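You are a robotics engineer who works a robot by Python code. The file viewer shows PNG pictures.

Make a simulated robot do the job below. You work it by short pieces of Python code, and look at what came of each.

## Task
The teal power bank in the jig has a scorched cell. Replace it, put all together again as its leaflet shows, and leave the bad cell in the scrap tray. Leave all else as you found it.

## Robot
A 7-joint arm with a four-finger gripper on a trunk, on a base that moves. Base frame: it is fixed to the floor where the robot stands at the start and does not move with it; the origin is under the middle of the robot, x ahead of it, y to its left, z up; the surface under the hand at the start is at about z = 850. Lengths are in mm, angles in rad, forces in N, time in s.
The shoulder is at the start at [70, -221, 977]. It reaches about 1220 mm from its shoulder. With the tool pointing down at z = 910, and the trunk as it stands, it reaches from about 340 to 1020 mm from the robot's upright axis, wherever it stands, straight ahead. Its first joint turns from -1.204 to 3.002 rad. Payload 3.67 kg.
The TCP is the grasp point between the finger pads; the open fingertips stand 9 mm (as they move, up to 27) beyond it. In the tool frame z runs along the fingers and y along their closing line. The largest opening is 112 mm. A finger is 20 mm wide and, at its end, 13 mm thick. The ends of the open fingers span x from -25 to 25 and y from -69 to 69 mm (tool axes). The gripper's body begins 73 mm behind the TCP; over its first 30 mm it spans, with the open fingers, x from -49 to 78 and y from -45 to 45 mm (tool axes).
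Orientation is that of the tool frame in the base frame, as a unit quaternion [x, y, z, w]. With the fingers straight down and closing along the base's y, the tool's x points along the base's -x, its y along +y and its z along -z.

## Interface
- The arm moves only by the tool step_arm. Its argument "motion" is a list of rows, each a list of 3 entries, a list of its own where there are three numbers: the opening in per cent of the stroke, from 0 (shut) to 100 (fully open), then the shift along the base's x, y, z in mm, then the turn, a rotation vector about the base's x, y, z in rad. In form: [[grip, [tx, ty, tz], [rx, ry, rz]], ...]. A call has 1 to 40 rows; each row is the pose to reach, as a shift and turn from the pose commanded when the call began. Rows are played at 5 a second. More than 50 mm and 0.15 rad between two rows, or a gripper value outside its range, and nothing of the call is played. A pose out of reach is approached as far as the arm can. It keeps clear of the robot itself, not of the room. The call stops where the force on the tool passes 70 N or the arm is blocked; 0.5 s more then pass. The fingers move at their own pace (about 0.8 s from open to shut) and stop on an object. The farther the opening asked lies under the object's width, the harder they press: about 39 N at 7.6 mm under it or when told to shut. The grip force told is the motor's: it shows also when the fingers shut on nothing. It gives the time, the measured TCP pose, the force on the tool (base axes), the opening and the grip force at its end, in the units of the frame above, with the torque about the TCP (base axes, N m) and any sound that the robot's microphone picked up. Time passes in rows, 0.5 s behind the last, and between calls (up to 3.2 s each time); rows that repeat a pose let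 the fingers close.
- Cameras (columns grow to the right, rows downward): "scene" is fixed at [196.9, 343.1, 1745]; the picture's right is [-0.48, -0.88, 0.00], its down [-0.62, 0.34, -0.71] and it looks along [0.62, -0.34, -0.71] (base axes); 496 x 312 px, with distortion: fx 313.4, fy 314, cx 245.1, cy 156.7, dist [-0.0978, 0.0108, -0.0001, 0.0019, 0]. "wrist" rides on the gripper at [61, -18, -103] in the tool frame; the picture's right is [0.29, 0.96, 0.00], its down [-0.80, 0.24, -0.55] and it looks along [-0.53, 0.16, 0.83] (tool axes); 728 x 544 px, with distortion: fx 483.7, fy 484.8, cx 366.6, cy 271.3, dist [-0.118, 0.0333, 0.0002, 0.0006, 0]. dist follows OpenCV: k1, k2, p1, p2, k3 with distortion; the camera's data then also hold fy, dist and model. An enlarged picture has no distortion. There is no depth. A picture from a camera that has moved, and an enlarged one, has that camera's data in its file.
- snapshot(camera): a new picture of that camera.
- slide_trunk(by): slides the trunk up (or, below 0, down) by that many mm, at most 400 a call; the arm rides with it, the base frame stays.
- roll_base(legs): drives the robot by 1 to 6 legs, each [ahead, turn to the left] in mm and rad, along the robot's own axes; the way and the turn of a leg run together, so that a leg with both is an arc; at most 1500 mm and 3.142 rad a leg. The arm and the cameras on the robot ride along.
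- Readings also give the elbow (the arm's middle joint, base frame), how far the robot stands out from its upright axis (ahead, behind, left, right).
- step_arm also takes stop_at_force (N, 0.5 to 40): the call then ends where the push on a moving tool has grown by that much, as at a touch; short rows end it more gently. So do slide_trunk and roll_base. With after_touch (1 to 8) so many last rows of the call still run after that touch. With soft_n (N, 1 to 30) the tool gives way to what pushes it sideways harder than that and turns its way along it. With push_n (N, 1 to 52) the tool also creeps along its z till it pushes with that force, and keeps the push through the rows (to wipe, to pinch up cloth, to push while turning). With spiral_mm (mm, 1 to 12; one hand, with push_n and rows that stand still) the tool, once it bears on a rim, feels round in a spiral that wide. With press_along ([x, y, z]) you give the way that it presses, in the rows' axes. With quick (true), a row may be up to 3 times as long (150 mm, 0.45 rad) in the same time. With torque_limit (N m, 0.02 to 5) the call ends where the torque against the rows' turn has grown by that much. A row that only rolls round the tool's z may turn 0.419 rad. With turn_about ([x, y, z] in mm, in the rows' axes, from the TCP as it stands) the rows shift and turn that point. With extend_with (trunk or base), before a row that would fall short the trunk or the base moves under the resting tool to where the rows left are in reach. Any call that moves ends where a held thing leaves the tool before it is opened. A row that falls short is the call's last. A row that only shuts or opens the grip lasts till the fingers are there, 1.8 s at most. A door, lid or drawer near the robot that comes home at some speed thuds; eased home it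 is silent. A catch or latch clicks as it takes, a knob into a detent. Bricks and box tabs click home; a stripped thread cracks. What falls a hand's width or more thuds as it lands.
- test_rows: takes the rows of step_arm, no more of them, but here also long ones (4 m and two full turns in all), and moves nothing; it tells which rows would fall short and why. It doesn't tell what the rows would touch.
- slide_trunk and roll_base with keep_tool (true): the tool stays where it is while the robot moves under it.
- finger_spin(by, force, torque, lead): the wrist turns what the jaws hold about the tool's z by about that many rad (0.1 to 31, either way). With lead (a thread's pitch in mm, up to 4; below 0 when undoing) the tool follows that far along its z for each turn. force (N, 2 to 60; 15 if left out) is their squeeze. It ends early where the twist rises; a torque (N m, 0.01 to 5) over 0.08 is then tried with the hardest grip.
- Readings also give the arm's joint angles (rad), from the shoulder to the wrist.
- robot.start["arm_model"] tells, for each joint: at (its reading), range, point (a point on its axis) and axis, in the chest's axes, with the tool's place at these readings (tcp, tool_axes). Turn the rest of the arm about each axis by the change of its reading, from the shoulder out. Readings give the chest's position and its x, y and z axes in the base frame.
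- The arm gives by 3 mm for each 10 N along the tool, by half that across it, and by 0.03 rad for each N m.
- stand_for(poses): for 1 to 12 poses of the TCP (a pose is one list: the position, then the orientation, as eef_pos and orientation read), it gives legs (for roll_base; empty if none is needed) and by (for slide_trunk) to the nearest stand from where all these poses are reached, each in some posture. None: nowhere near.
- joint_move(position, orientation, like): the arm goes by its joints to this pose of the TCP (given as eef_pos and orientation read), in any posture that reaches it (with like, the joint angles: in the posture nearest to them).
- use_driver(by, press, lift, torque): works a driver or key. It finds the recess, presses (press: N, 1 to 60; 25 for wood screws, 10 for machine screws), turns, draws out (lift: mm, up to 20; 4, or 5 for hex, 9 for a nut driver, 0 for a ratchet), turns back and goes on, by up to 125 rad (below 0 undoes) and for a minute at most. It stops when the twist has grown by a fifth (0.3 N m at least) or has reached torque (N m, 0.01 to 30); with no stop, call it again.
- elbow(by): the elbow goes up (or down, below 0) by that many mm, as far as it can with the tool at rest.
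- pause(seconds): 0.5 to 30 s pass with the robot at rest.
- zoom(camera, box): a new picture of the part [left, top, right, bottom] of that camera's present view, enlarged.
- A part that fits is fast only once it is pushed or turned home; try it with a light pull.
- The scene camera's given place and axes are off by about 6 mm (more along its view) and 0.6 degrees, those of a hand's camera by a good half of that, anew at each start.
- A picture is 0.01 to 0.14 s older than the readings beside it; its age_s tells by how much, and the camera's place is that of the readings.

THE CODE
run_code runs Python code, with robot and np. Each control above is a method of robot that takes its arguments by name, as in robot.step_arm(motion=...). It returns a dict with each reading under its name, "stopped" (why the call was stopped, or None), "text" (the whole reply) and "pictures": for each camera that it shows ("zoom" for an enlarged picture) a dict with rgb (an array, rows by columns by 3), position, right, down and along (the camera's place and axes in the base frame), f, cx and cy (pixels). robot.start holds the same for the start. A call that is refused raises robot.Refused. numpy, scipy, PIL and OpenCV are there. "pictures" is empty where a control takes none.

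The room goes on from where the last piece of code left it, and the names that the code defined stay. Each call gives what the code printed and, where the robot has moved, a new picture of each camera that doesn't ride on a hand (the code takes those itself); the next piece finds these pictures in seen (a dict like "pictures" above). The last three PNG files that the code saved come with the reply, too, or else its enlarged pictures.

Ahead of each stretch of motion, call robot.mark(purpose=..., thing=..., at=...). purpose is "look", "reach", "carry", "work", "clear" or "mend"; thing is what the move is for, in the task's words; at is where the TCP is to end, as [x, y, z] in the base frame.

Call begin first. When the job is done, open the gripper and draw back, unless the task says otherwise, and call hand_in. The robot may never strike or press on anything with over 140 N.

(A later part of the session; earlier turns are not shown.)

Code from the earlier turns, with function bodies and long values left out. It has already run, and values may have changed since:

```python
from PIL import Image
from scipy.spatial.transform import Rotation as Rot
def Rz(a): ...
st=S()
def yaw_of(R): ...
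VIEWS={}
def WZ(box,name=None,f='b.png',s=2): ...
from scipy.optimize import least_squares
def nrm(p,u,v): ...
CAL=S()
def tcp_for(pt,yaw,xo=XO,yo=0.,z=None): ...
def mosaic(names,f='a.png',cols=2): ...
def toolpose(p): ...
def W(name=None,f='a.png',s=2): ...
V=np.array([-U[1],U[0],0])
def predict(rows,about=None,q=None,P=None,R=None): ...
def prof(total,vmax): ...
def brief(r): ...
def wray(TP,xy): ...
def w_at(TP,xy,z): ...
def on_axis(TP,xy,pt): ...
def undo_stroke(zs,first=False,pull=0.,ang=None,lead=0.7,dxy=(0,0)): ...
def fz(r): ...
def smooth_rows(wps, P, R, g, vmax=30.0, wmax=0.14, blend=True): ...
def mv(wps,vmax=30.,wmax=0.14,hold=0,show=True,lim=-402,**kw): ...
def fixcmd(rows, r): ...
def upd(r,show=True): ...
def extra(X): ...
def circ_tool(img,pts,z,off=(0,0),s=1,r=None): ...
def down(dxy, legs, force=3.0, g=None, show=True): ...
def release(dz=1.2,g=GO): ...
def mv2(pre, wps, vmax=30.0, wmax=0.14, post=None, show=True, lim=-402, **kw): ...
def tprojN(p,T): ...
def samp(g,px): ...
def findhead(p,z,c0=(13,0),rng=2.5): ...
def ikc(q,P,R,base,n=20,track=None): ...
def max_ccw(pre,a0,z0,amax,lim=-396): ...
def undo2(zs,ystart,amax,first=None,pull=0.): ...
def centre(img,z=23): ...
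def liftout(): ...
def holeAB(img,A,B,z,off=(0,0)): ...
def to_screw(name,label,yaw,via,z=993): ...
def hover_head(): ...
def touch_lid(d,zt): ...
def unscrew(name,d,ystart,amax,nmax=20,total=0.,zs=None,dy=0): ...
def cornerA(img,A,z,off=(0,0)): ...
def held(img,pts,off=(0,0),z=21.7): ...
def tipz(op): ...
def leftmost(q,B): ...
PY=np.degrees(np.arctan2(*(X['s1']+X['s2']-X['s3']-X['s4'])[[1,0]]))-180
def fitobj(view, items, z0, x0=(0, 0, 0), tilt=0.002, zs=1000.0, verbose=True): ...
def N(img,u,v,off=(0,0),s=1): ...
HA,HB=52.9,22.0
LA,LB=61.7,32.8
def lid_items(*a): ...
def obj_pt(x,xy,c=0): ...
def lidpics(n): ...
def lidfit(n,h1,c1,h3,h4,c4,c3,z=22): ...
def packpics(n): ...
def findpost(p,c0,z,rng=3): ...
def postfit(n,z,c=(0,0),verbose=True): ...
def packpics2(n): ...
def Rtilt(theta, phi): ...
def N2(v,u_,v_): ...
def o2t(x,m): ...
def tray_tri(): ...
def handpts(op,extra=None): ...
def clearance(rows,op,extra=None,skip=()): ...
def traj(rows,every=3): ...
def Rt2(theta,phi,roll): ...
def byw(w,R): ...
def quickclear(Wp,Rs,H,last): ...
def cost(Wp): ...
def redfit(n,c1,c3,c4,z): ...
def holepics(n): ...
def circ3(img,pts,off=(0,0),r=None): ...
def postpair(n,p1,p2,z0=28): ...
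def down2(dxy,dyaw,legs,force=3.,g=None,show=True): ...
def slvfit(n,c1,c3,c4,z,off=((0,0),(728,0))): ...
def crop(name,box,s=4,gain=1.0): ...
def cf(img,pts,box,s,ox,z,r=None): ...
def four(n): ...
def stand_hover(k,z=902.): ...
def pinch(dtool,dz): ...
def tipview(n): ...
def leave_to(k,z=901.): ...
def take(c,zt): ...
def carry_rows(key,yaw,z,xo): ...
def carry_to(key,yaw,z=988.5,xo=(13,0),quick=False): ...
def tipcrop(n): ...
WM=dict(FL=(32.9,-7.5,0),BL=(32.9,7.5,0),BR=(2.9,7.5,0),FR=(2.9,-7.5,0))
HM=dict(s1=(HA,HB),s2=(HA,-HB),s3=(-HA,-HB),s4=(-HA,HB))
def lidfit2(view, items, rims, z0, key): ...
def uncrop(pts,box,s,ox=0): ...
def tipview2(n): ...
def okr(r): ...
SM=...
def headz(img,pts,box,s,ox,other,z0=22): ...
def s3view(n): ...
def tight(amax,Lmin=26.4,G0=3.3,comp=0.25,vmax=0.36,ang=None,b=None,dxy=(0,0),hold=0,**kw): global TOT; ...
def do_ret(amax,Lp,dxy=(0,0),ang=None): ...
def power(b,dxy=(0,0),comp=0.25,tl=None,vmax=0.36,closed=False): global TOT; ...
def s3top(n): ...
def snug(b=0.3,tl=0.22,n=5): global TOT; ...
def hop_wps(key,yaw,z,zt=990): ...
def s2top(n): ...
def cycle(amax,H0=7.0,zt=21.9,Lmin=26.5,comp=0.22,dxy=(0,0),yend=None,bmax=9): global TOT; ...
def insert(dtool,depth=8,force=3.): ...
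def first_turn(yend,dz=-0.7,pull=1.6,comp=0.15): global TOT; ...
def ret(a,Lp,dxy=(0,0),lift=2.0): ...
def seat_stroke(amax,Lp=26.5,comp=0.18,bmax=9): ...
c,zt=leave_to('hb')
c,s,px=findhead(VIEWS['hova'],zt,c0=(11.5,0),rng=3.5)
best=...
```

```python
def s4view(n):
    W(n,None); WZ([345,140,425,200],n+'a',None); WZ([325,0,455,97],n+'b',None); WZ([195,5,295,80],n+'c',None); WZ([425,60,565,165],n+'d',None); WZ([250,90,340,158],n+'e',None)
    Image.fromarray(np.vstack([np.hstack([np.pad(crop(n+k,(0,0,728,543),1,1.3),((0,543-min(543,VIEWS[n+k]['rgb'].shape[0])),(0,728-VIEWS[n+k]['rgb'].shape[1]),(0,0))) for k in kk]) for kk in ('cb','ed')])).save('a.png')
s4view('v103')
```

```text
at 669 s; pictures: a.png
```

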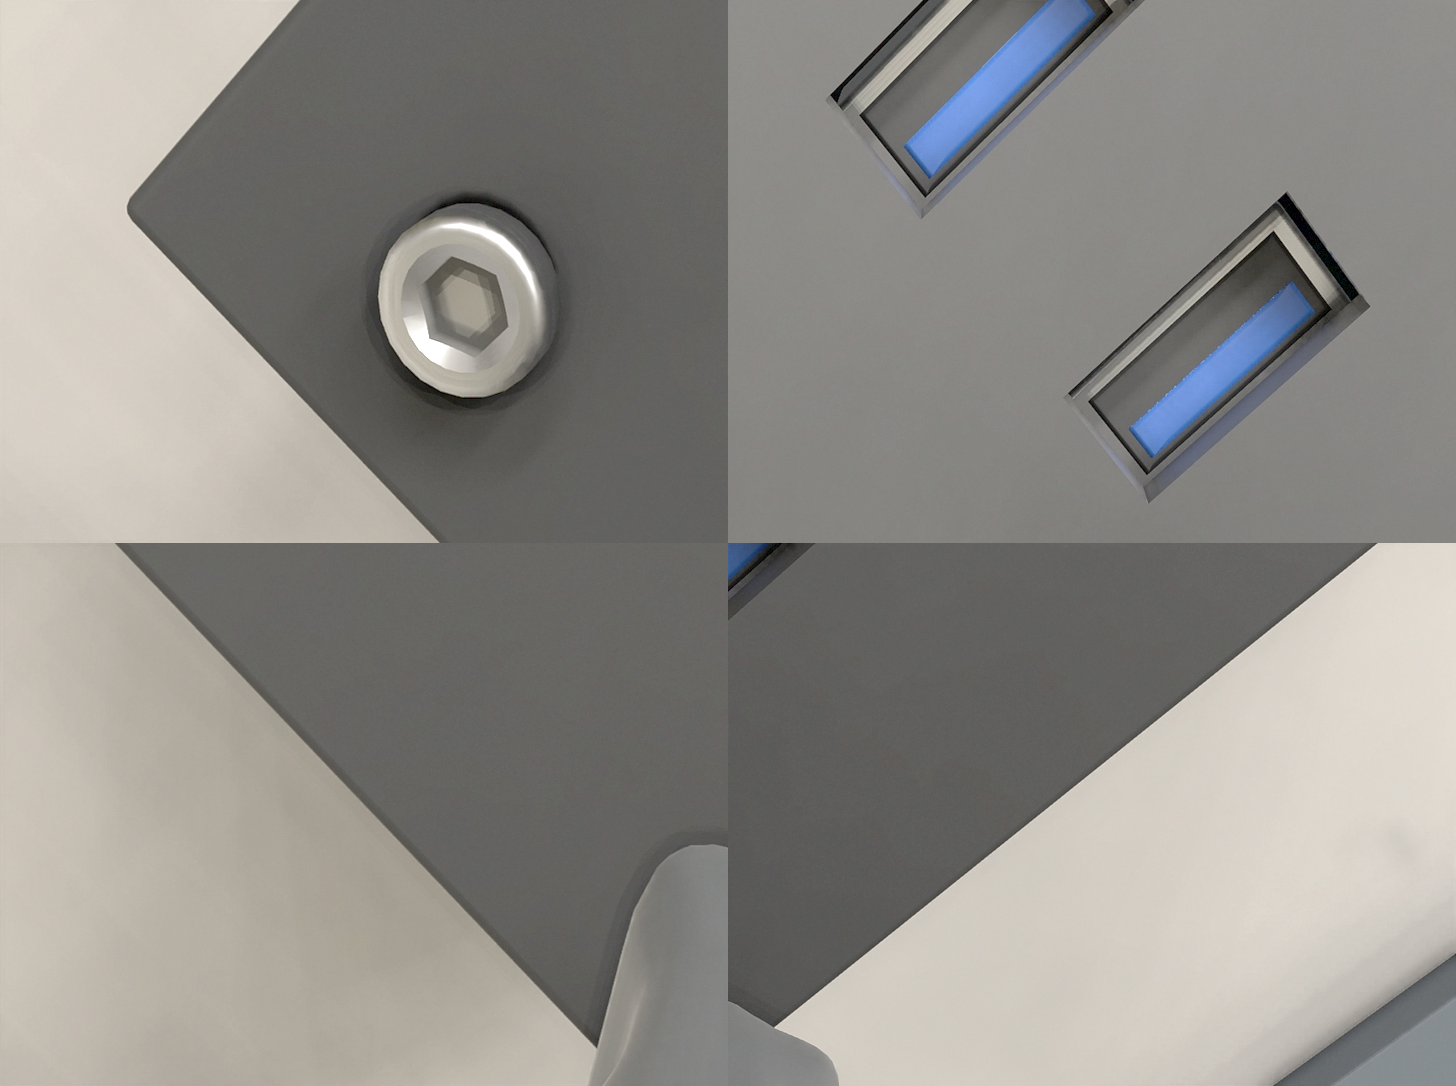

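```python
def lidfit3(view,items,edges,z0,key,rims=()):
    Rt=toolpose(VIEWS[view])[1]; g=Rt.T@[0,0,-1]; t0=np.array([-g[1],g[0]])
    th=np.radians(yaw_of(Rt)-PY); c0=np.array([13,0])-Rz(th)[:2,:2]@np.array(HM[key])
    def f(x):
        R=Rot.from_rotvec([x[4],x[5],0]).as_matrix()@Rz(x[3]); e=[]
        for m,xy in items:
            c=CAL.R.T@(R@np.array(m,float)+x[:3]-CAL.t); e+=list((c[:2]/c[2]-xy)/0.0006)
        for ax,val,xy in edges: e.append((obj_pt(x,xy,0.1)[ax]-val)/0.08)
        for k,img,pts in rims:
            for p in pts: e.append((np.linalg.norm(obj_pt(x,nrm(VIEWS[img],*p),0.3)[:2]-HM[k])-2.47)/0.06)
        return np.r_[e,(x[4:]-t0)/0.002,(x[2]-z0)/1.5]
    s=least_squares(f,np.r_[c0,z0,th,t0],x_scale=[1,1,1,.01,.01,.01])
    hp=o2t(s.x,np.r_[HM[key],0]); print('hole in tool',hp.round(2),'turn vs nominal %.2f'%np.degrees(s.x[3]-th),'res',s.fun.round(1)); return s.x,hp
n='v103'
it=[(SM[k],N(n+'b',*p,(728,0))) for k,p in dict(f4=(826,98),f3=(921,218),b4=(1063,396),b1=(1287,192),b2=(1371,306),b3=(1148,504)).items()]+[((-LA,-LB,0),N(n+'c',122,208))]
ed=[(0,-LA,N(n+'c',440,542)),(0,-LA,N(n+'e',117,544,(0,543))),(0,-LA,N(n+'e',596,1047,(0,543))),(1,LB,N(n+'d',776,1026,(728,543))),(1,LB,N(n+'d',1377,544,(728,543))),(1,-LB,N(n+'c',299,1))]
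x,hp=lidfit3(n,it,ed,37,'s4')
o3=obj_pt(x,N(n+'c',462,308),-3.85)[:2]-HM['s3']; print('s3 post-hole',o3)
print('expected bore',o2t(x,(-HA-0.55,HB+0.42,3.7)))
print('head',cf('v103a',[(960,8),(1050,68),(1125,155),(1163,250),(1170,350),(1150,440),(1110,520),(1045,590),(970,637),(880,672),(800,680)],(280,300),5,700,21.8)[0].round(2))
print('tip',cf('v103a',[(110,265),(200,295),(265,345),(315,415),(340,480)],(280,130),5,0,33.0,r=2.0))
```

```text
hole in tool [14.73 -2.2  34.89] turn vs nominal 0.00 res [-2.5 -0.  -0.4  1.4 -0.5  0.4 -0.9 -1.4  0.1  1.   0.9  0.6 -0.3 -0.3
 -1.  -1.2 -2.1 -1.3 -0.5  0.3  1.  -0.5 -1.2]
s3 post-hole [-0.56677357  0.5611421 ]
expected bore [14.01993811 -2.16558749 38.58975648]
head [14.06 -0.05  2.3 ]
tip (array([13.76985488, -0.10374442,  1.99998123]), array([-0.01,  0.01,  0.01, -0.  , -0.  , -0.  ]))
at 669 s; pictures: none, as the robot has not moved
```

```python
d=st.CR@np.array([0.25,-1.65,0])
rows=[[0,[d[0]*s,d[1]*s,0],[0,0,0]] for s in (0.45,0.85,1)]
r=robot.step_arm(motion=rows); upd(r); st.CP=st.CP+rows[-1][1]
s4view('v104'); Image.fromarray(crop('v104a',(280,110,420,300),5,1.3)).save('b.png')
```

```text
t 669.5 P [679.6   8.3 988.9] yaw -45.28 F [-0.1, -0.2, 0.3] T [0.0, 0.04, 0.02] op 5.8 gf 38.5 stop: None []
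at 670 s; pictures: scene, a.png, b.png
```

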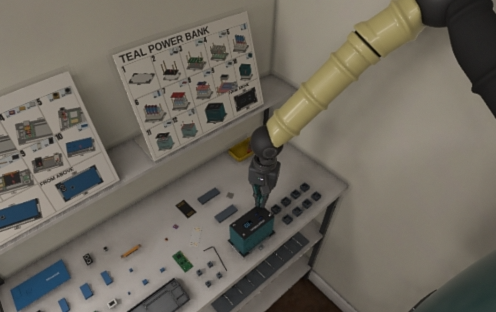

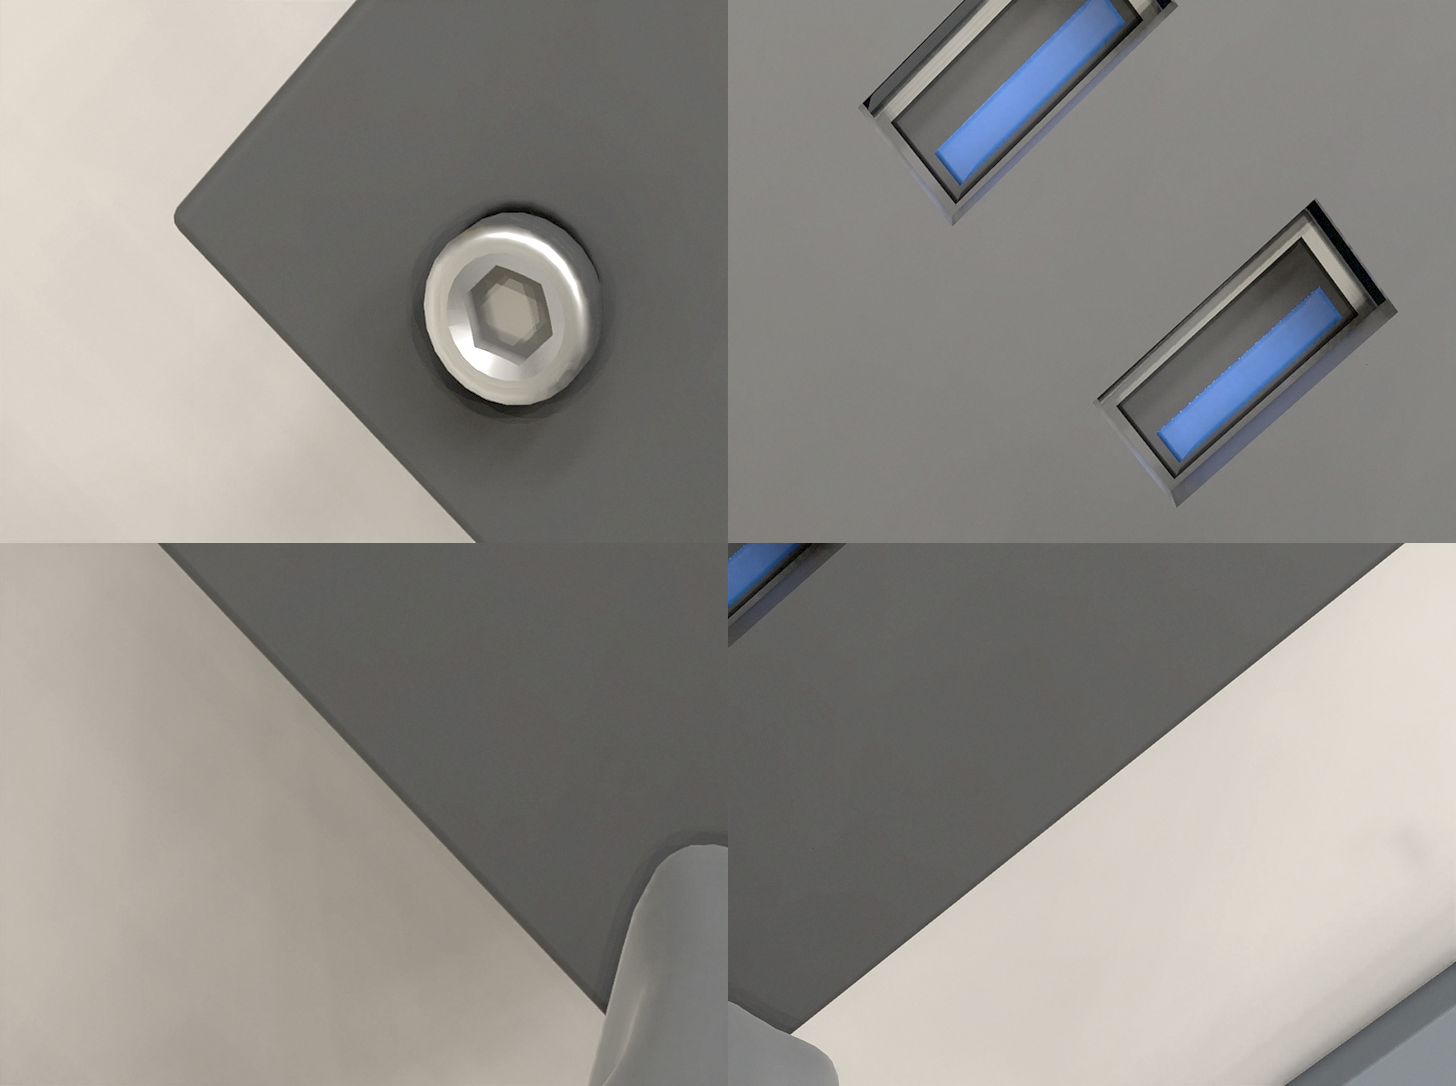

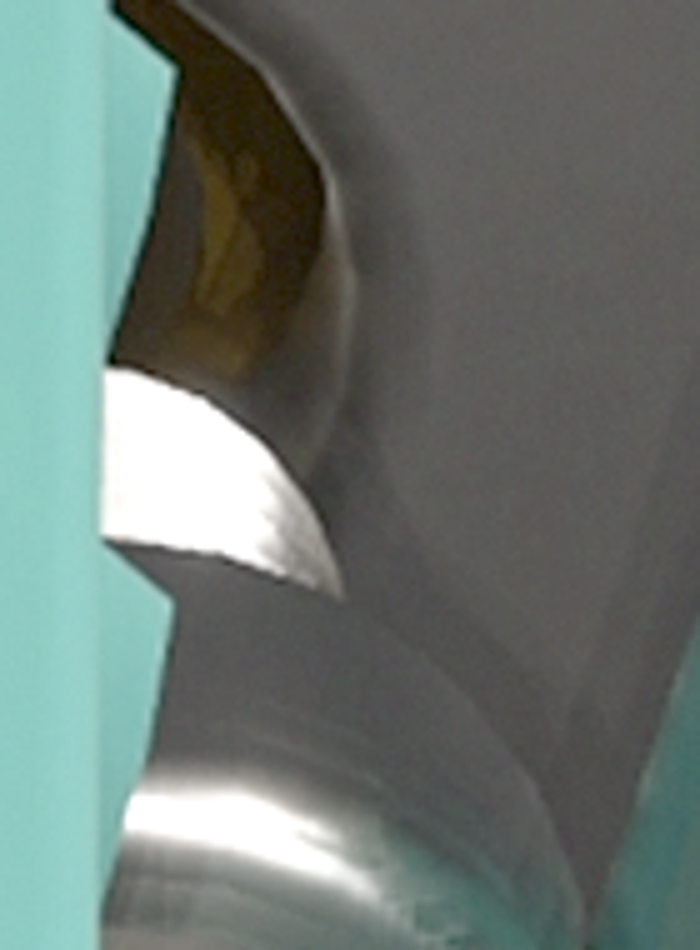

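```python
n='v104'
it=[(SM[k],N(n+'b',*p,(728,0))) for k,p in dict(f4=(857,106),f3=(952,225),b4=(1092,402),b1=(1315,199),b2=(1398,311),b3=(1177,507)).items()]+[((-LA,-LB,0),N(n+'c',169,217))]
ed=[(0,-LA,N(n+'c',476,542)),(0,-LA,N(n+'e',158,544,(0,543))),(0,-LA,N(n+'e',606,1016,(0,543))),(1,LB,N(n+'d',792,1034,(728,543))),(1,LB,N(n+'d',1404,544,(728,543))),(1,-LB,N(n+'c',355,1))]
rim=uncrop([(185,5),(260,62),(330,175),(353,280),(345,390),(312,470)],(280,110),5)
x,hp=lidfit3(n,it,ed,36,'s4',[('s4',n+'a',rim)])
print('expected bore',o2t(x,(-HA-0.55,HB+0.45,3.7)))
print('bore',cf('v104a',[(180,130),(203,195),(203,250),(192,305),(165,350)],(280,110),5,0,hp[2]+3.7,r=1.8))
```

```text
hole in tool [14.73 -0.68 35.88] turn vs nominal 0.10 res [-2.  -0.2 -1.   1.1 -1.3 -0.2 -1.3 -1.1 -0.7  2.  -0.9  1.5 -0.8 -1.2
 -1.1 -1.7 -1.8  0.  -0.8  0.8  0.2  0.2 -0.6 -1.1 -1.1 -1.4  1.1 -0.3
  0.1]
expected bore [14.0096797  -0.62081457 39.57664976]
bore (array([14.05050017, -0.81067807,  1.7999609 ]), array([-0.02,  0.02,  0.01,  0.02, -0.03, -0.  ]))
at 670 s; pictures: none, as the robot has not moved
```

```python
d=st.CR@np.array([0.4,-0.55,0])
r=down(d[:2],[(1.3,0.45)],force=2.5)
W('v105',None); WZ([345,140,425,200],'v105a',None); WZ([325,0,455,97],'v105b',None); WZ([195,5,295,80],'v105c',None)
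im=np.zeros((1086,1428,3),'uint8'); im[:950,:700]=crop('v105a',(280,110,420,300),5,1.3); im[:543,700:]=crop('v105b',(0,0,728,543),1,1.3); im[543:,700:]=crop('v105c',(0,0,728,543),1,1.3); Image.fromarray(im).save('a.png')
```

```text
t 670.3 P [678.4   8.6 987.5] yaw -45.28 F [-0.1, -0.3, 0.8] T [0.01, 0.02, 0.01] op 5.8 gf 38.1 stop: None []
at 670 s; pictures: scene, a.png
```

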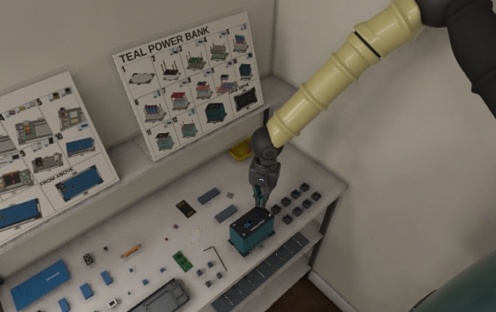

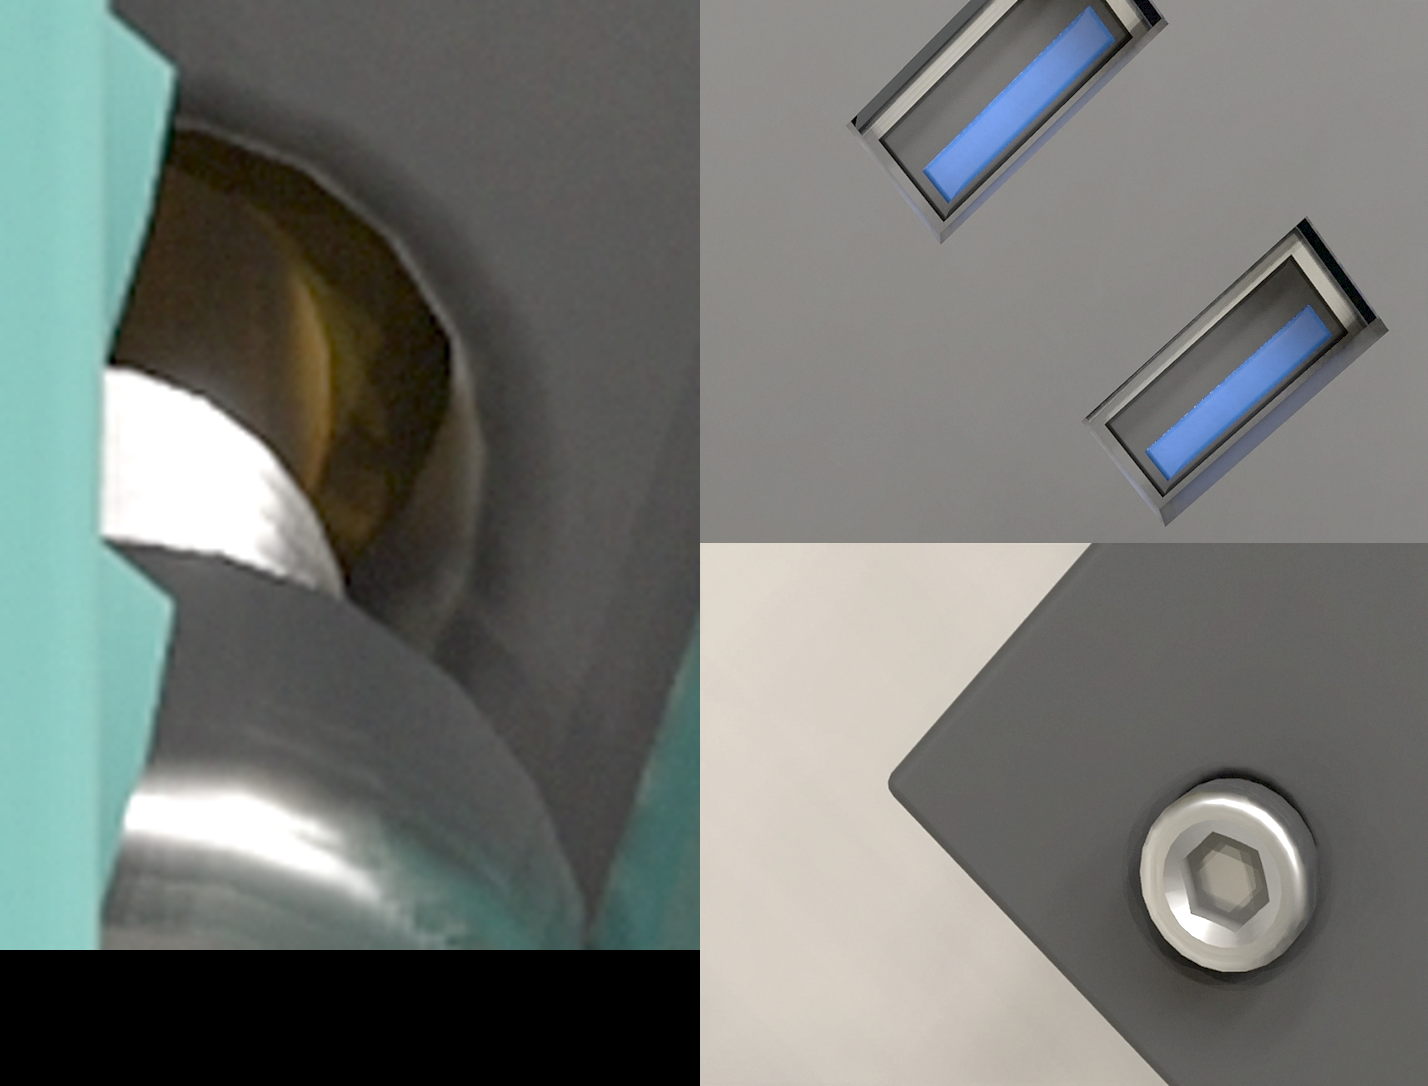

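```python
n='v105'
it=[(SM[k],N(n+'b',*p,(700,0))) for k,p in dict(f4=(846,124),f3=(941,244),b4=(1082,421),b1=(1306,217),b2=(1389,329),b3=(1166,526)).items()]+[((-LA,-LB,0),N(n+'c',883,783,(700,543)))]
rim=uncrop([(185,126),(300,163),(390,232),(458,338),(483,450),(475,555),(440,635)],(280,110),5)
x,hp=lidfit3(n,it,[],34.6,'s4',[('s4',n+'a',rim)])
print('bore',cf('v105a',[(240,205),(295,260),(325,330),(332,410),(318,480)],(280,110),5,0,hp[2]+3.7,r=1.8))
```

```text
hole in tool [14.33  0.3  34.64] turn vs nominal 0.20 res [-1.6 -0.5 -0.6  0.5 -1.7 -0.5 -0.9 -0.8 -0.3  2.5 -0.6  1.3  0.5 -2.2
 -0.2 -0.1 -0.4 -0.8 -1.  -0.9 -1.3  0.7  0.1  0.2]
bore (array([13.57346672,  0.22771637,  1.79997527]), array([-0.01,  0.01,  0.  , -0.01, -0.  , -0.  ]))
at 670 s; pictures: none, as the robot has not moved
```

```python
r=insert([0.0,0.15])
W('v106',None); WZ([345,140,425,200],'v106a',None); WZ([325,0,455,97],'v106b',None); WZ([190,5,290,80],'v106c',None)
im=np.zeros((1086,1428,3),'uint8'); im[:950,:700]=crop('v106a',(280,110,420,300),5,1.3); im[:543,700:]=crop('v106b',(0,0,728,543),1,1.3); im[543:,700:]=crop('v106c',(0,0,728,543),1,1.3); Image.fromarray(im).save('a.png')
```

```text
t 672.7 P [677.6   7.7 981.1] yaw -45.18 F [-0.5, 0.6, 0.6] T [-0.02, 0.02, 0.03] op 5.8 gf 37.7 stop: stopped in row 9: the force on the tool changed by as much as was asked; the commanded pose now lies on the row's line, as far along as the tool got []
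  went down 5.88
at 673 s; pictures: scene, a.png
```

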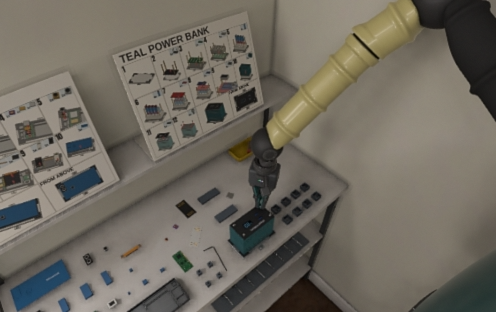

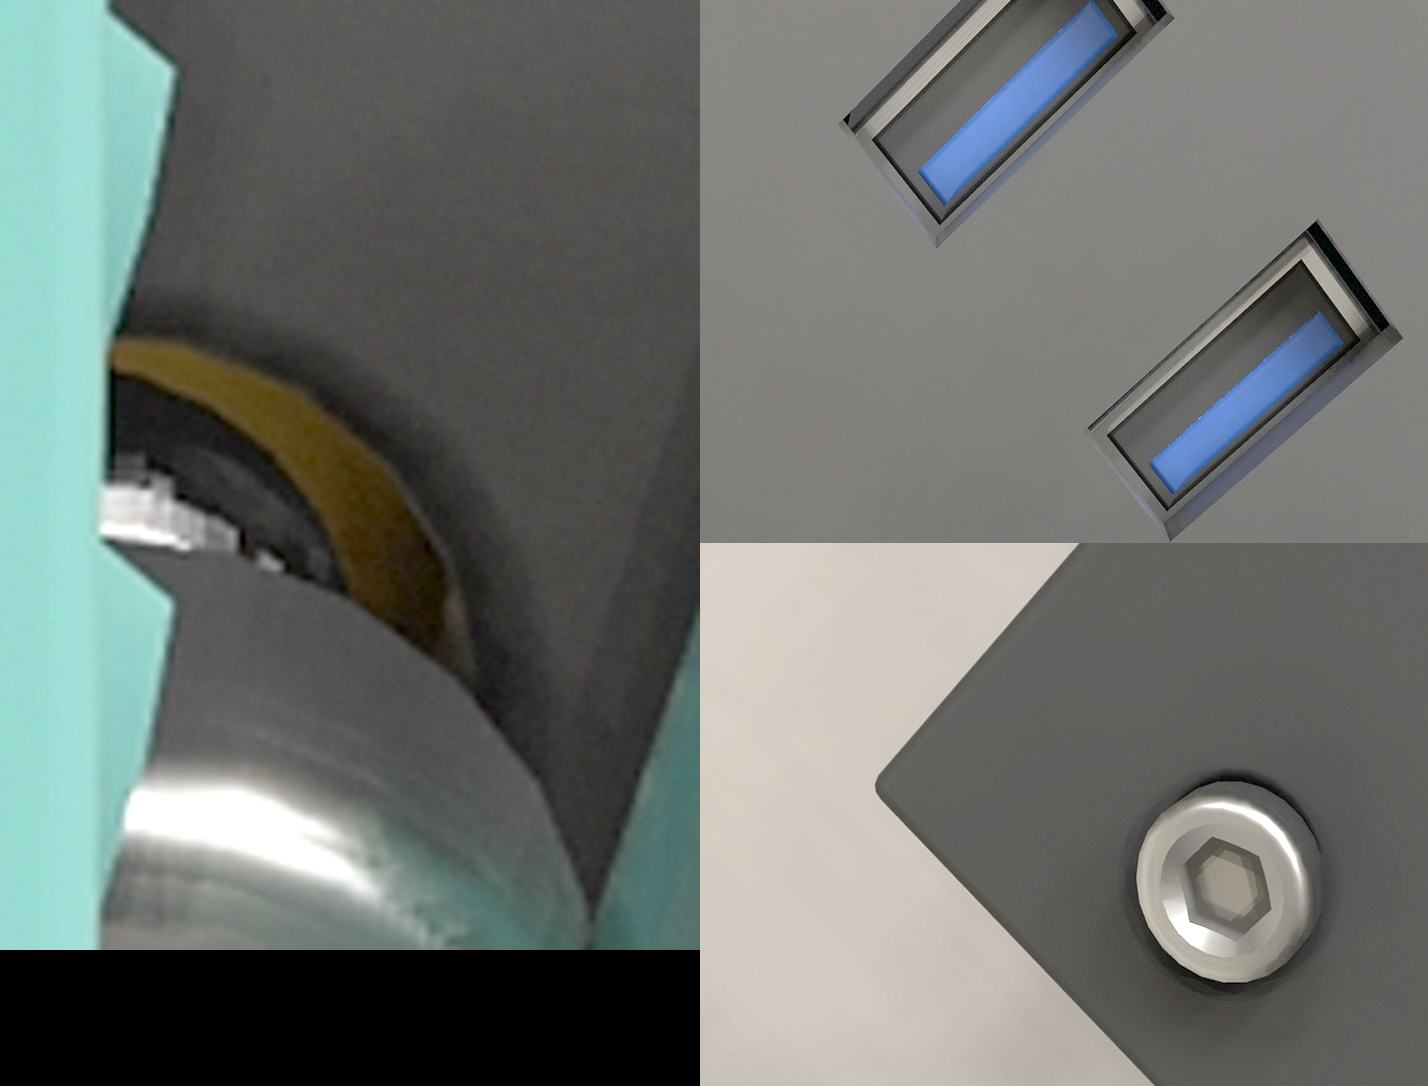

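```python
n='v106'
it=[(SM[k],N(n+'b',*p,(700,0))) for k,p in dict(f4=(838,124),f3=(936,248),b4=(1083,431),b1=(1317,219),b2=(1403,338),b3=(1170,542)).items()]+[((-LA,-LB,0),N(n+'c',870,786,(700,543)))]
rim=uncrop([(115,342),(180,340),(300,388),(385,462),(452,565),(472,660)],(280,110),5)
x,hp=lidfit3(n,it,[],28.8,'s4',[('s4',n+'a',rim)])
st.xo=14.0; st.L=hp[2]+0.2
for yend in (-105,-112,-120,-128):
    b=np.radians(st.yaw-yend); rows=[[0,[0,0,0],[0,0,-b*s]] for s in prof(b,0.36)]
    p=predict(rows,st.CR@[st.xo,0,0]); print(yend,p['q'].round(2),round(p['e']@V),'ccw',round(max_ccw(rows,0,0,4,lim=-400),1))
```

```text
hole in tool [14.81 -0.05 29.03] turn vs nominal 0.14 res [-1.9 -1.1 -0.1  0.6 -1.4  0.2 -0.8 -0.1 -0.2  1.7 -0.1  0.8  0.6 -1.7
  0.1  0.9  0.1 -0.8 -1.1 -1.9  0.6  0.   0.4]
-105 [ 2.18 -0.08  0.39  1.87 -0.72 -0.42  2.8 ] -276 ccw 1.6
-112 [ 2.2  -0.13  0.35  1.88 -0.56 -0.38  2.8 ] -247 ccw 2.0
-120 [ 2.22 -0.19  0.31  1.88 -0.39 -0.35  2.8 ] -219 ccw 2.5
-128 [ 2.24 -0.24  0.27  1.88 -0.22 -0.34  2.8 ] -195 ccw 2.9
at 673 s; pictures: none, as the robot has not moved
```

```python
robot.mark(purpose='work',thing='screw',at=tcp_for(CAL.pts['s4'],-125,z=979).tolist())
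r=first_turn(-125,dz=-0.6,comp=0.2); st.pulled=True
print(max_ccw([],0,0,3.2))
W('v107','a.png',1)
```

```text
t 674.5 P [660.    7.1 980.5] yaw -125.38 F [1.7, -0.9, -1.6] T [0.02, -0.02, -0.05] op 5.8 gf 38.4 stop: None ['mean force: [0.43, 0.17, -1.55]']
[2.22, -0.169, 0.326, 1.881, -0.464, -0.363, 2.955] -230 L 30.351325329976095
2.2000000000000006
at 675 s; pictures: scene, a.png
```

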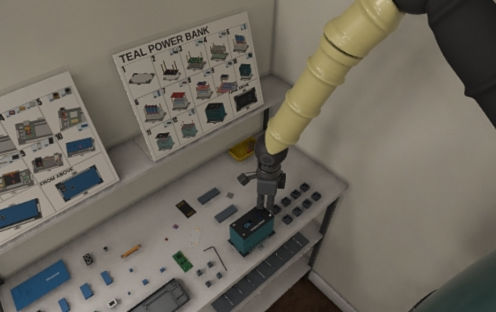

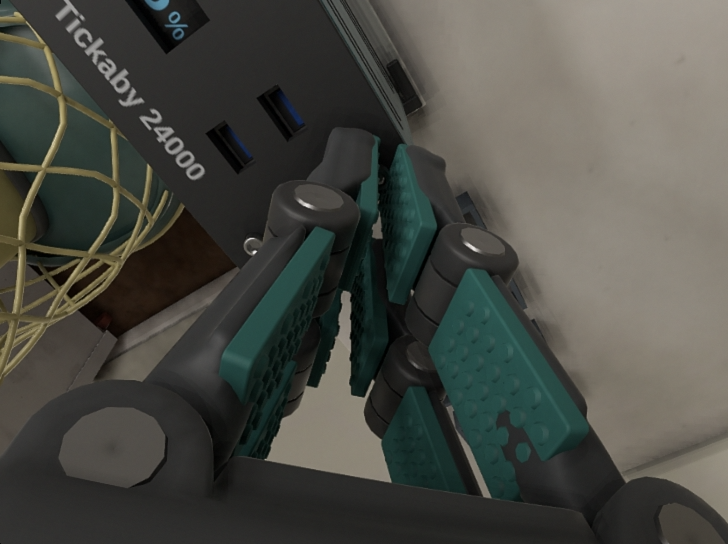

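```python
def okr(r): return not r['stopped'] and np.hypot(*r['contact_force'][:2])<8 and 5<r['opening']<8 and abs(r['ft_torque'][2])<0.13 and abs(r['contact_force'][2])<8
for i in range(5):
    r=cycle(2.11,H0=7.1,zt=21.7,comp=0.25,yend=-122)
    if not okr(r): print('CHECK'); break
print(r['joint angles'],st.yaw,st.L)
W('v108',None); WZ([345,140,425,200],'v108a',None); WZ([195,75,335,180],'v108b',None); WZ([0,0,230,172],'v108c',None); mosaic(['v108','v108a','v108b','v108c'])
```

```text
a 2.1 b 2.0 tot 3.4 Lp 28.6 t 679.4 z 981.0 F [0.0, 1.9, 0.2] T [-0.01, 0.05, 0.03] op 5.7 ev -213 [] None
a 2.1 b 2.1 tot 5.5 Lp 28.4 t 684.7 z 981.1 F [1.5, -0.1, -1.2] T [-0.02, -0.02, -0.02] op 5.7 ev -211 [] None
a 2.1 b 2.1 tot 7.6 Lp 28.2 t 689.5 z 981.0 F [1.7, 2.7, 0.9] T [-0.02, -0.09, -0.03] op 5.7 ev -209 [] None
a 2.1 b 2.1 tot 9.7 Lp 27.9 t 694.5 z 980.7 F [0.7, 0.7, 0.5] T [-0.08, 0.04, -0.03] op 5.7 ev -209 [] None
a 2.1 b 2.1 tot 11.8 Lp 27.7 t 699.2 z 980.5 F [1.6, 0.0, -1.1] T [-0.02, 0.03, -0.04] op 5.7 ev -210 [] None
[2.229, -0.209, 0.295, 1.88, -0.333, -0.342, 2.796] -122.00000000000001 28.005488946052342
at 699 s; pictures: scene, a.png
```

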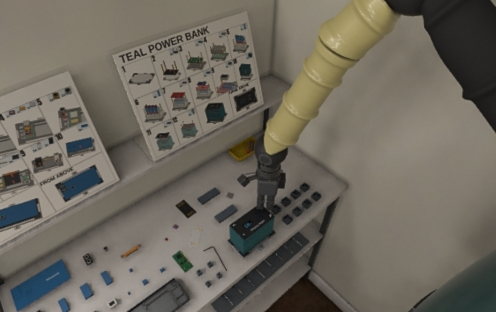

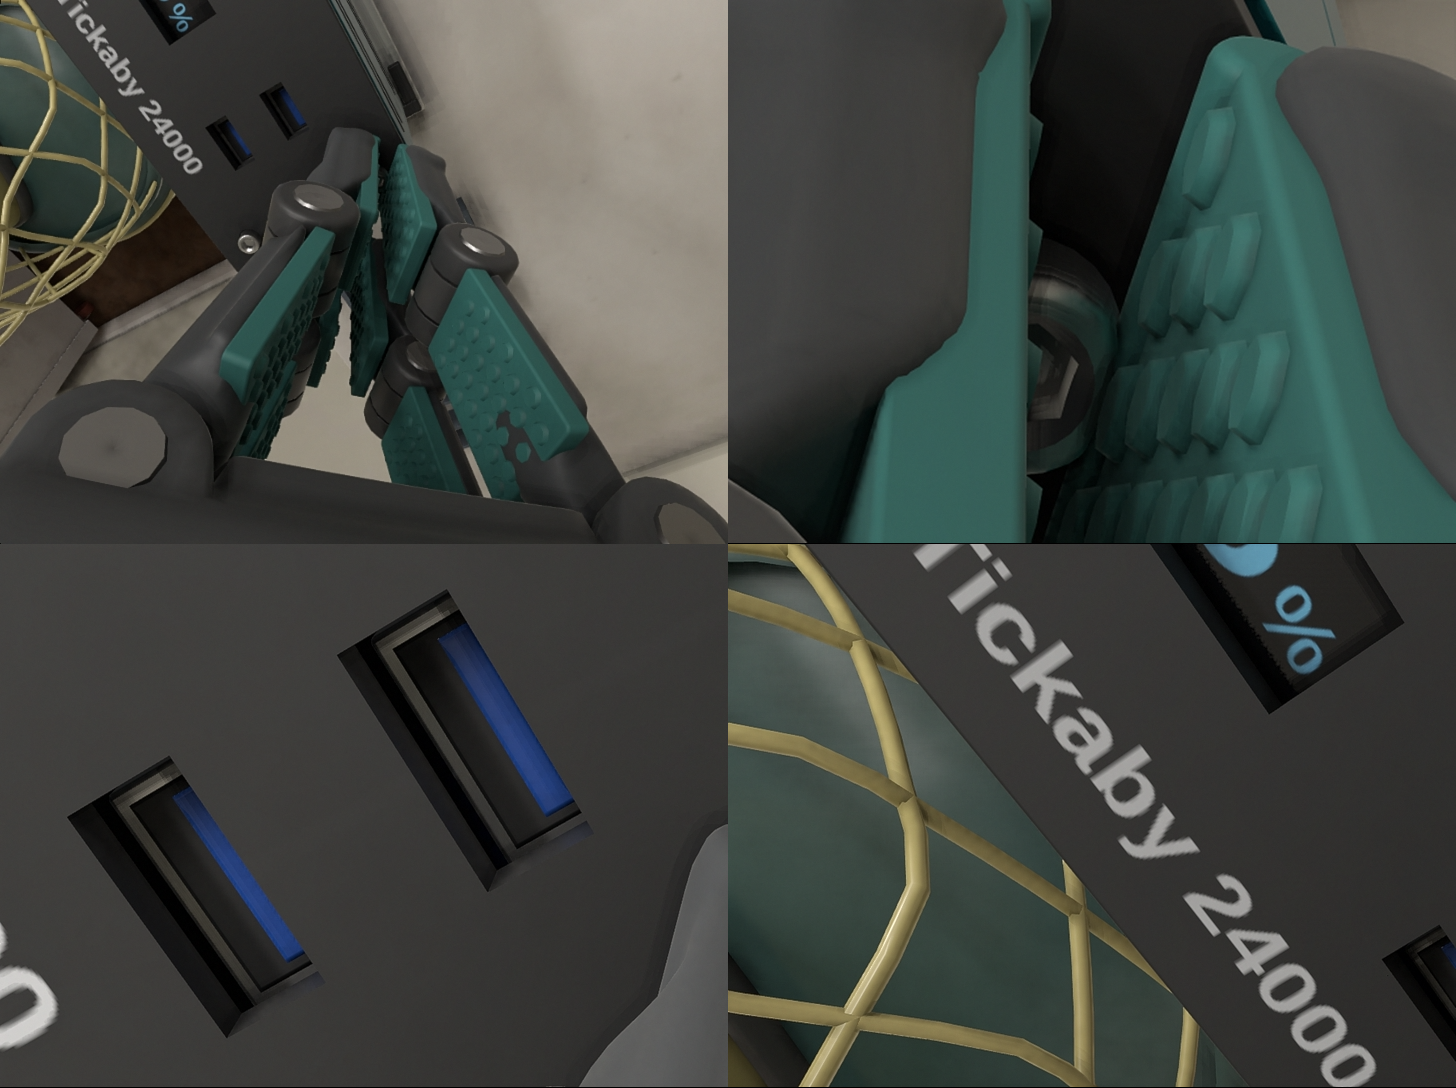

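```python
WZ([215,215,295,275],'v108d','a.png',1)
it=[(SM[k],N('v108b',*p,(0,544))) for k,p in dict(f1=(67,817),f2=(170,756),f3=(327,983),f4=(227,1038),b1=(337,655),b2=(448,590),b3=(594,833),b4=(488,891)).items()]
it+=[(WM['FR'],N('v108c',1269,714,(728,544))),(WM['BR'],N('v108c',1404,622,(728,544)))]
ed=[(1,-LB,N('v108c',*p,(728,544))) for p in ((806,545),(1000,783),(1245,1080))]
x,hp=lidfit3('v108',it,ed,28,'s4')
hd=[(1030,305),(1050,311),(1070,327),(1085,352),(1090,380),(1084,410),(1066,432),(1035,446)]
for z in (21,22,23): 
    c=cf('v108a',hd,(0,0),1,728,z)[0]; print(z,c.round(2),'in lid',(Rz(-x[3])@(np.r_[c[:2],z]-x[:3]))[:2].round(2)-HM['s4'])
print(max_ccw([],0,0,3.2))
```

```text
hole in tool [13.39 -0.92 28.52] turn vs nominal 0.33 res [ 0.2  0.7  0.9 -0.3 -0.1 -1.2 -0.6 -0.3 -0.2  1.   0.3 -0.5  0.5 -0.9
 -0.8  0.7  0.  -0.2  0.4  0.2  0.6 -0.6  0.8 -0.5  0.2  0.3]
21 [13.88 -0.48  2.39] in lid [0.04 0.66]
22 [13.48 -0.35  2.41] in lid [-0.34  0.48]
23 [13.08 -0.21  2.43] in lid [-0.72  0.29]
2.500000000000001
at 699 s; pictures: a.png
```

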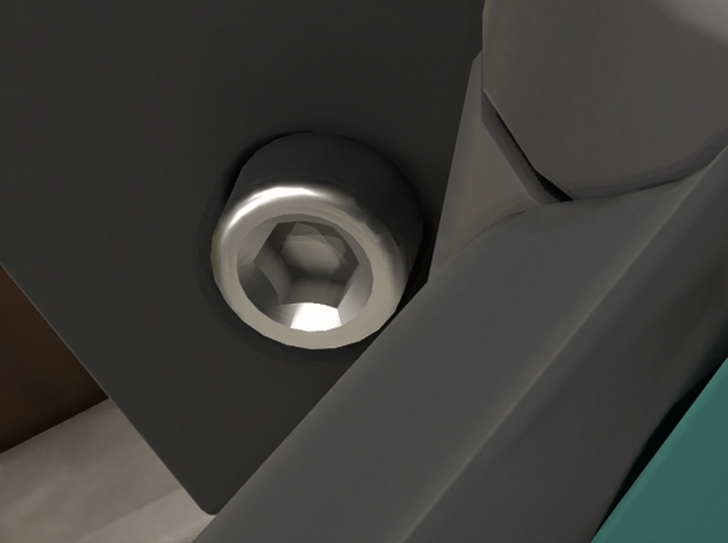

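```python
st.L+=0.6
for i in range(7):
    r=cycle(2.11,H0=7.1,zt=21.7,comp=0.22,yend=-122,Lmin=26.2)
    if not okr(r): print('CHECK'); break
print(r['joint angles'],st.yaw,st.L)
W('v109',None); WZ([345,140,425,200],'v109a',None); mosaic(['v109','v109a'])
```

```text
a 2.1 b 2.1 tot 13.9 Lp 27.5 t 704.0 z 980.6 F [2.8, 1.9, -0.1] T [-0.01, -0.02, -0.02] op 5.7 ev -209 [] None
a 2.1 b 2.1 tot 16.0 Lp 27.2 t 708.7 z 980.7 F [1.0, 3.2, 0.4] T [0.07, 0.01, 0.01] op 5.7 ev -211 [] None
a 2.1 b 2.1 tot 18.1 Lp 27.0 t 713.4 z 980.9 F [2.5, 1.2, 0.6] T [0.06, -0.06, -0.01] op 5.7 ev -203 [] None
a 2.1 b 2.1 tot 20.2 Lp 26.8 t 718.4 z 977.8 F [3.4, -0.1, -0.1] T [0.02, -0.09, 0.0] op 5.7 ev -210 [] None
a 2.1 b 2.1 tot 22.3 Lp 26.5 t 723.2 z 978.0 F [1.8, 2.2, 1.0] T [0.06, -0.02, -0.02] op 5.7 ev -206 [] None
a 2.1 b 2.1 tot 24.4 Lp 26.3 t 727.9 z 978.8 F [1.5, 2.0, -0.6] T [0.04, -0.03, -0.01] op 5.7 ev -207 [] None
a 2.1 b 2.1 tot 26.5 Lp 26.2 t 732.6 z 979.0 F [2.3, 2.1, 0.7] T [0.12, -0.04, 0.0] op 5.7 ev -208 [] None
[2.227, -0.211, 0.291, 1.876, -0.316, -0.344, 2.782] -121.99999999999999 26.428042233654914
at 733 s; pictures: scene, a.png
```

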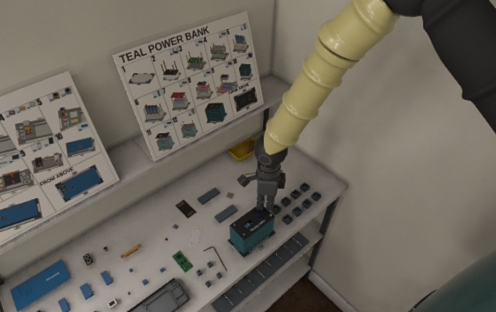

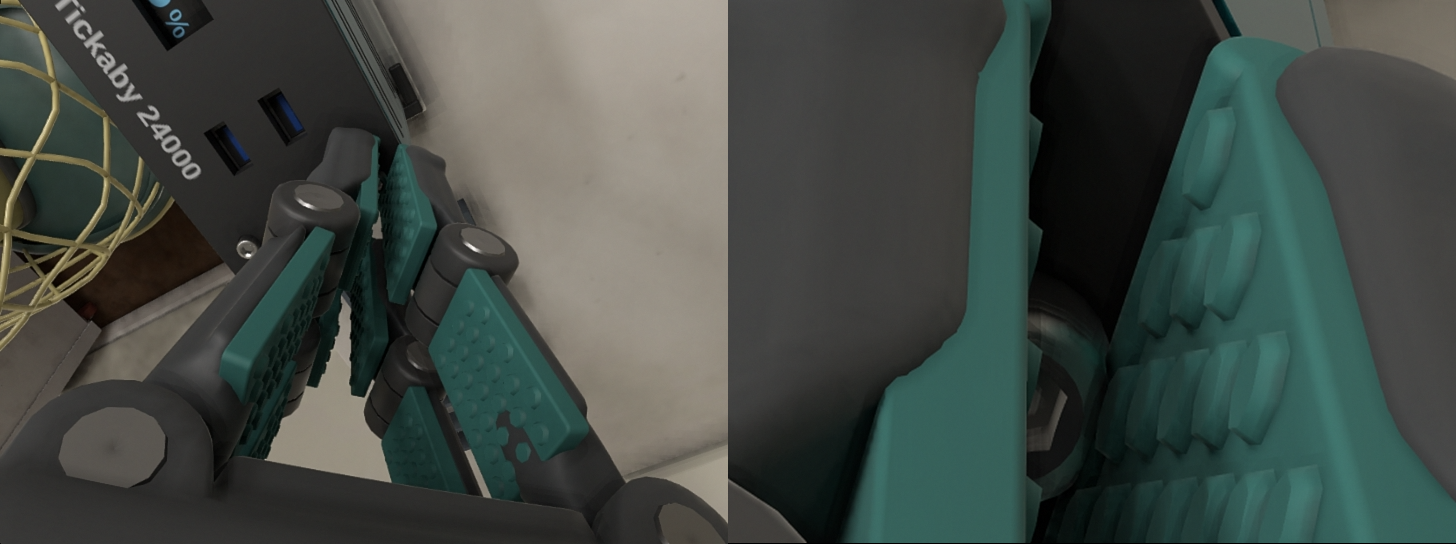

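```python
r=seat_stroke(2.11,Lp=25.9,comp=0.15)
```

```text
ret 2.1 t 735.4 z 978.5 F [-0.5, -0.7, 3.5] T [-0.04, 0.08, 0.03] op 12.1 ev -365 [] None
[12.69  -0.845] 0.5364215178207502
b 2.10 tot 28.6 t 738.5 z 977.5 F [-1.1, 1.7, 1.1] T [0.0, -0.01, 0.07] op 5.9 ev -208 [] None
at 739 s; pictures: scene, a.png
```

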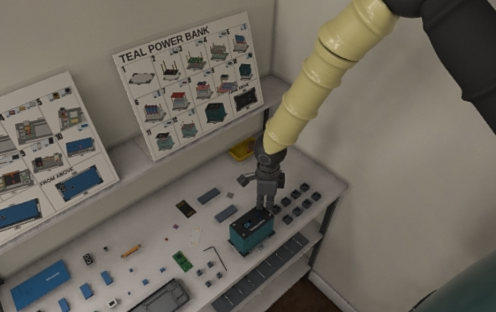

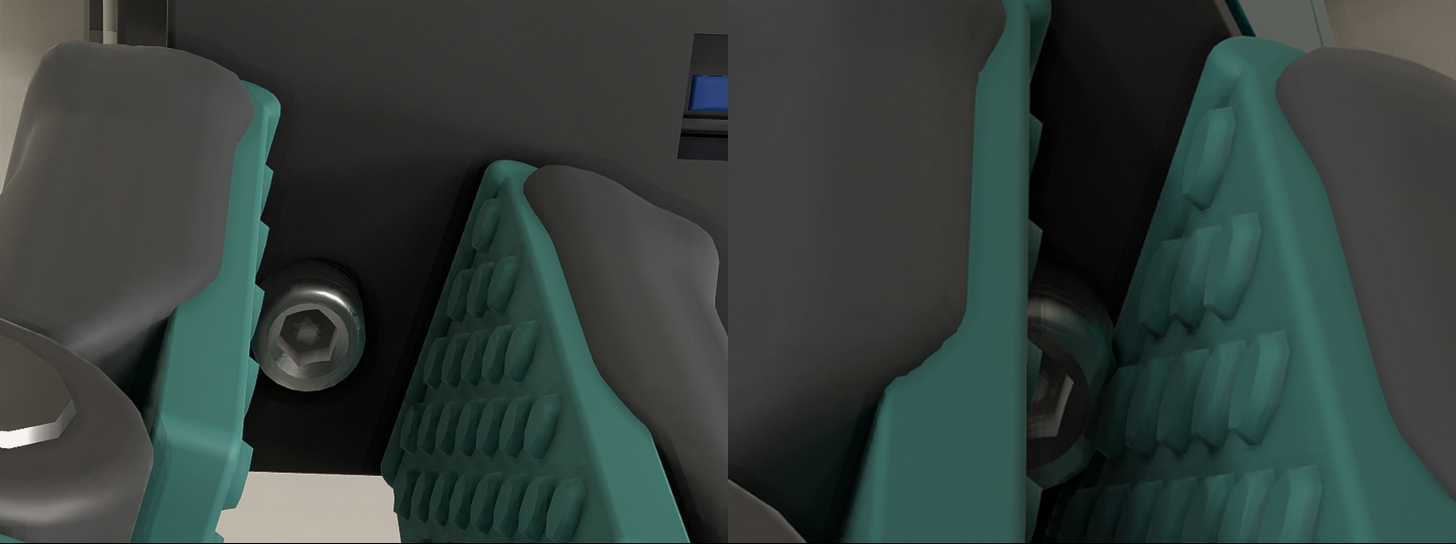

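```python
r=seat_stroke(2.11,Lp=26.0,comp=0.12)
```

```text
ret 2.1 t 740.9 z 977.7 F [0.8, 0.4, 0.9] T [-0.04, 0.0, -0.01] op 12.2 ev -367 [] None
[12.69  -0.185] 0.5822001640088588
b 0.40 tot 29.0 t 742.8 z 977.6 F [-0.4, 2.0, 1.1] T [0.03, -0.03, -0.01] op 6.0 ev -347 [] stopped in row 5: the torque grew by the amount asked; the commanded pose is now the measured one
at 743 s; pictures: scene, a.png
```

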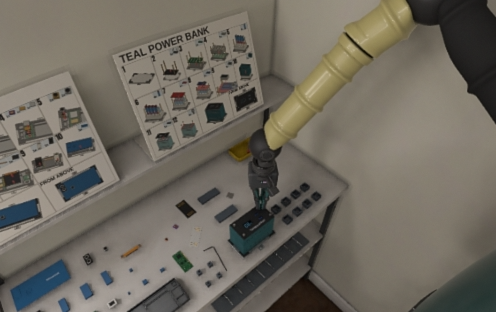

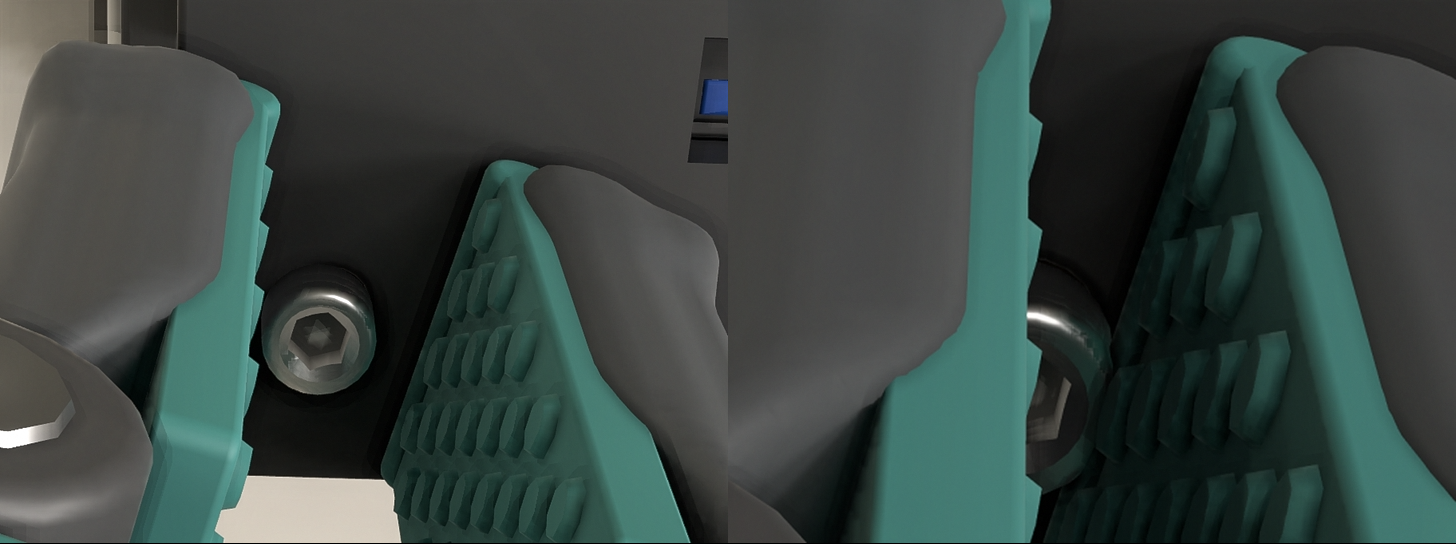

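```python
r=snug()
WZ([345,140,425,200],'v110a',None)
Image.fromarray(np.hstack([crop(n,(270,200,430,490),3,1.2) for n in ('v109a','tb','v110a')])).save('a.png')
```

```text
b 0.30 tot 29.3 torque about screw 0.078 t 745.2 z 978.6 F [-0.8, 0.5, 0.9] T [0.02, -0.02, 0.08] op 6.4 ev -329 ['mean force: [-0.1, -0.24, 0.53]'] None
at 745 s; pictures: scene, a.png
```

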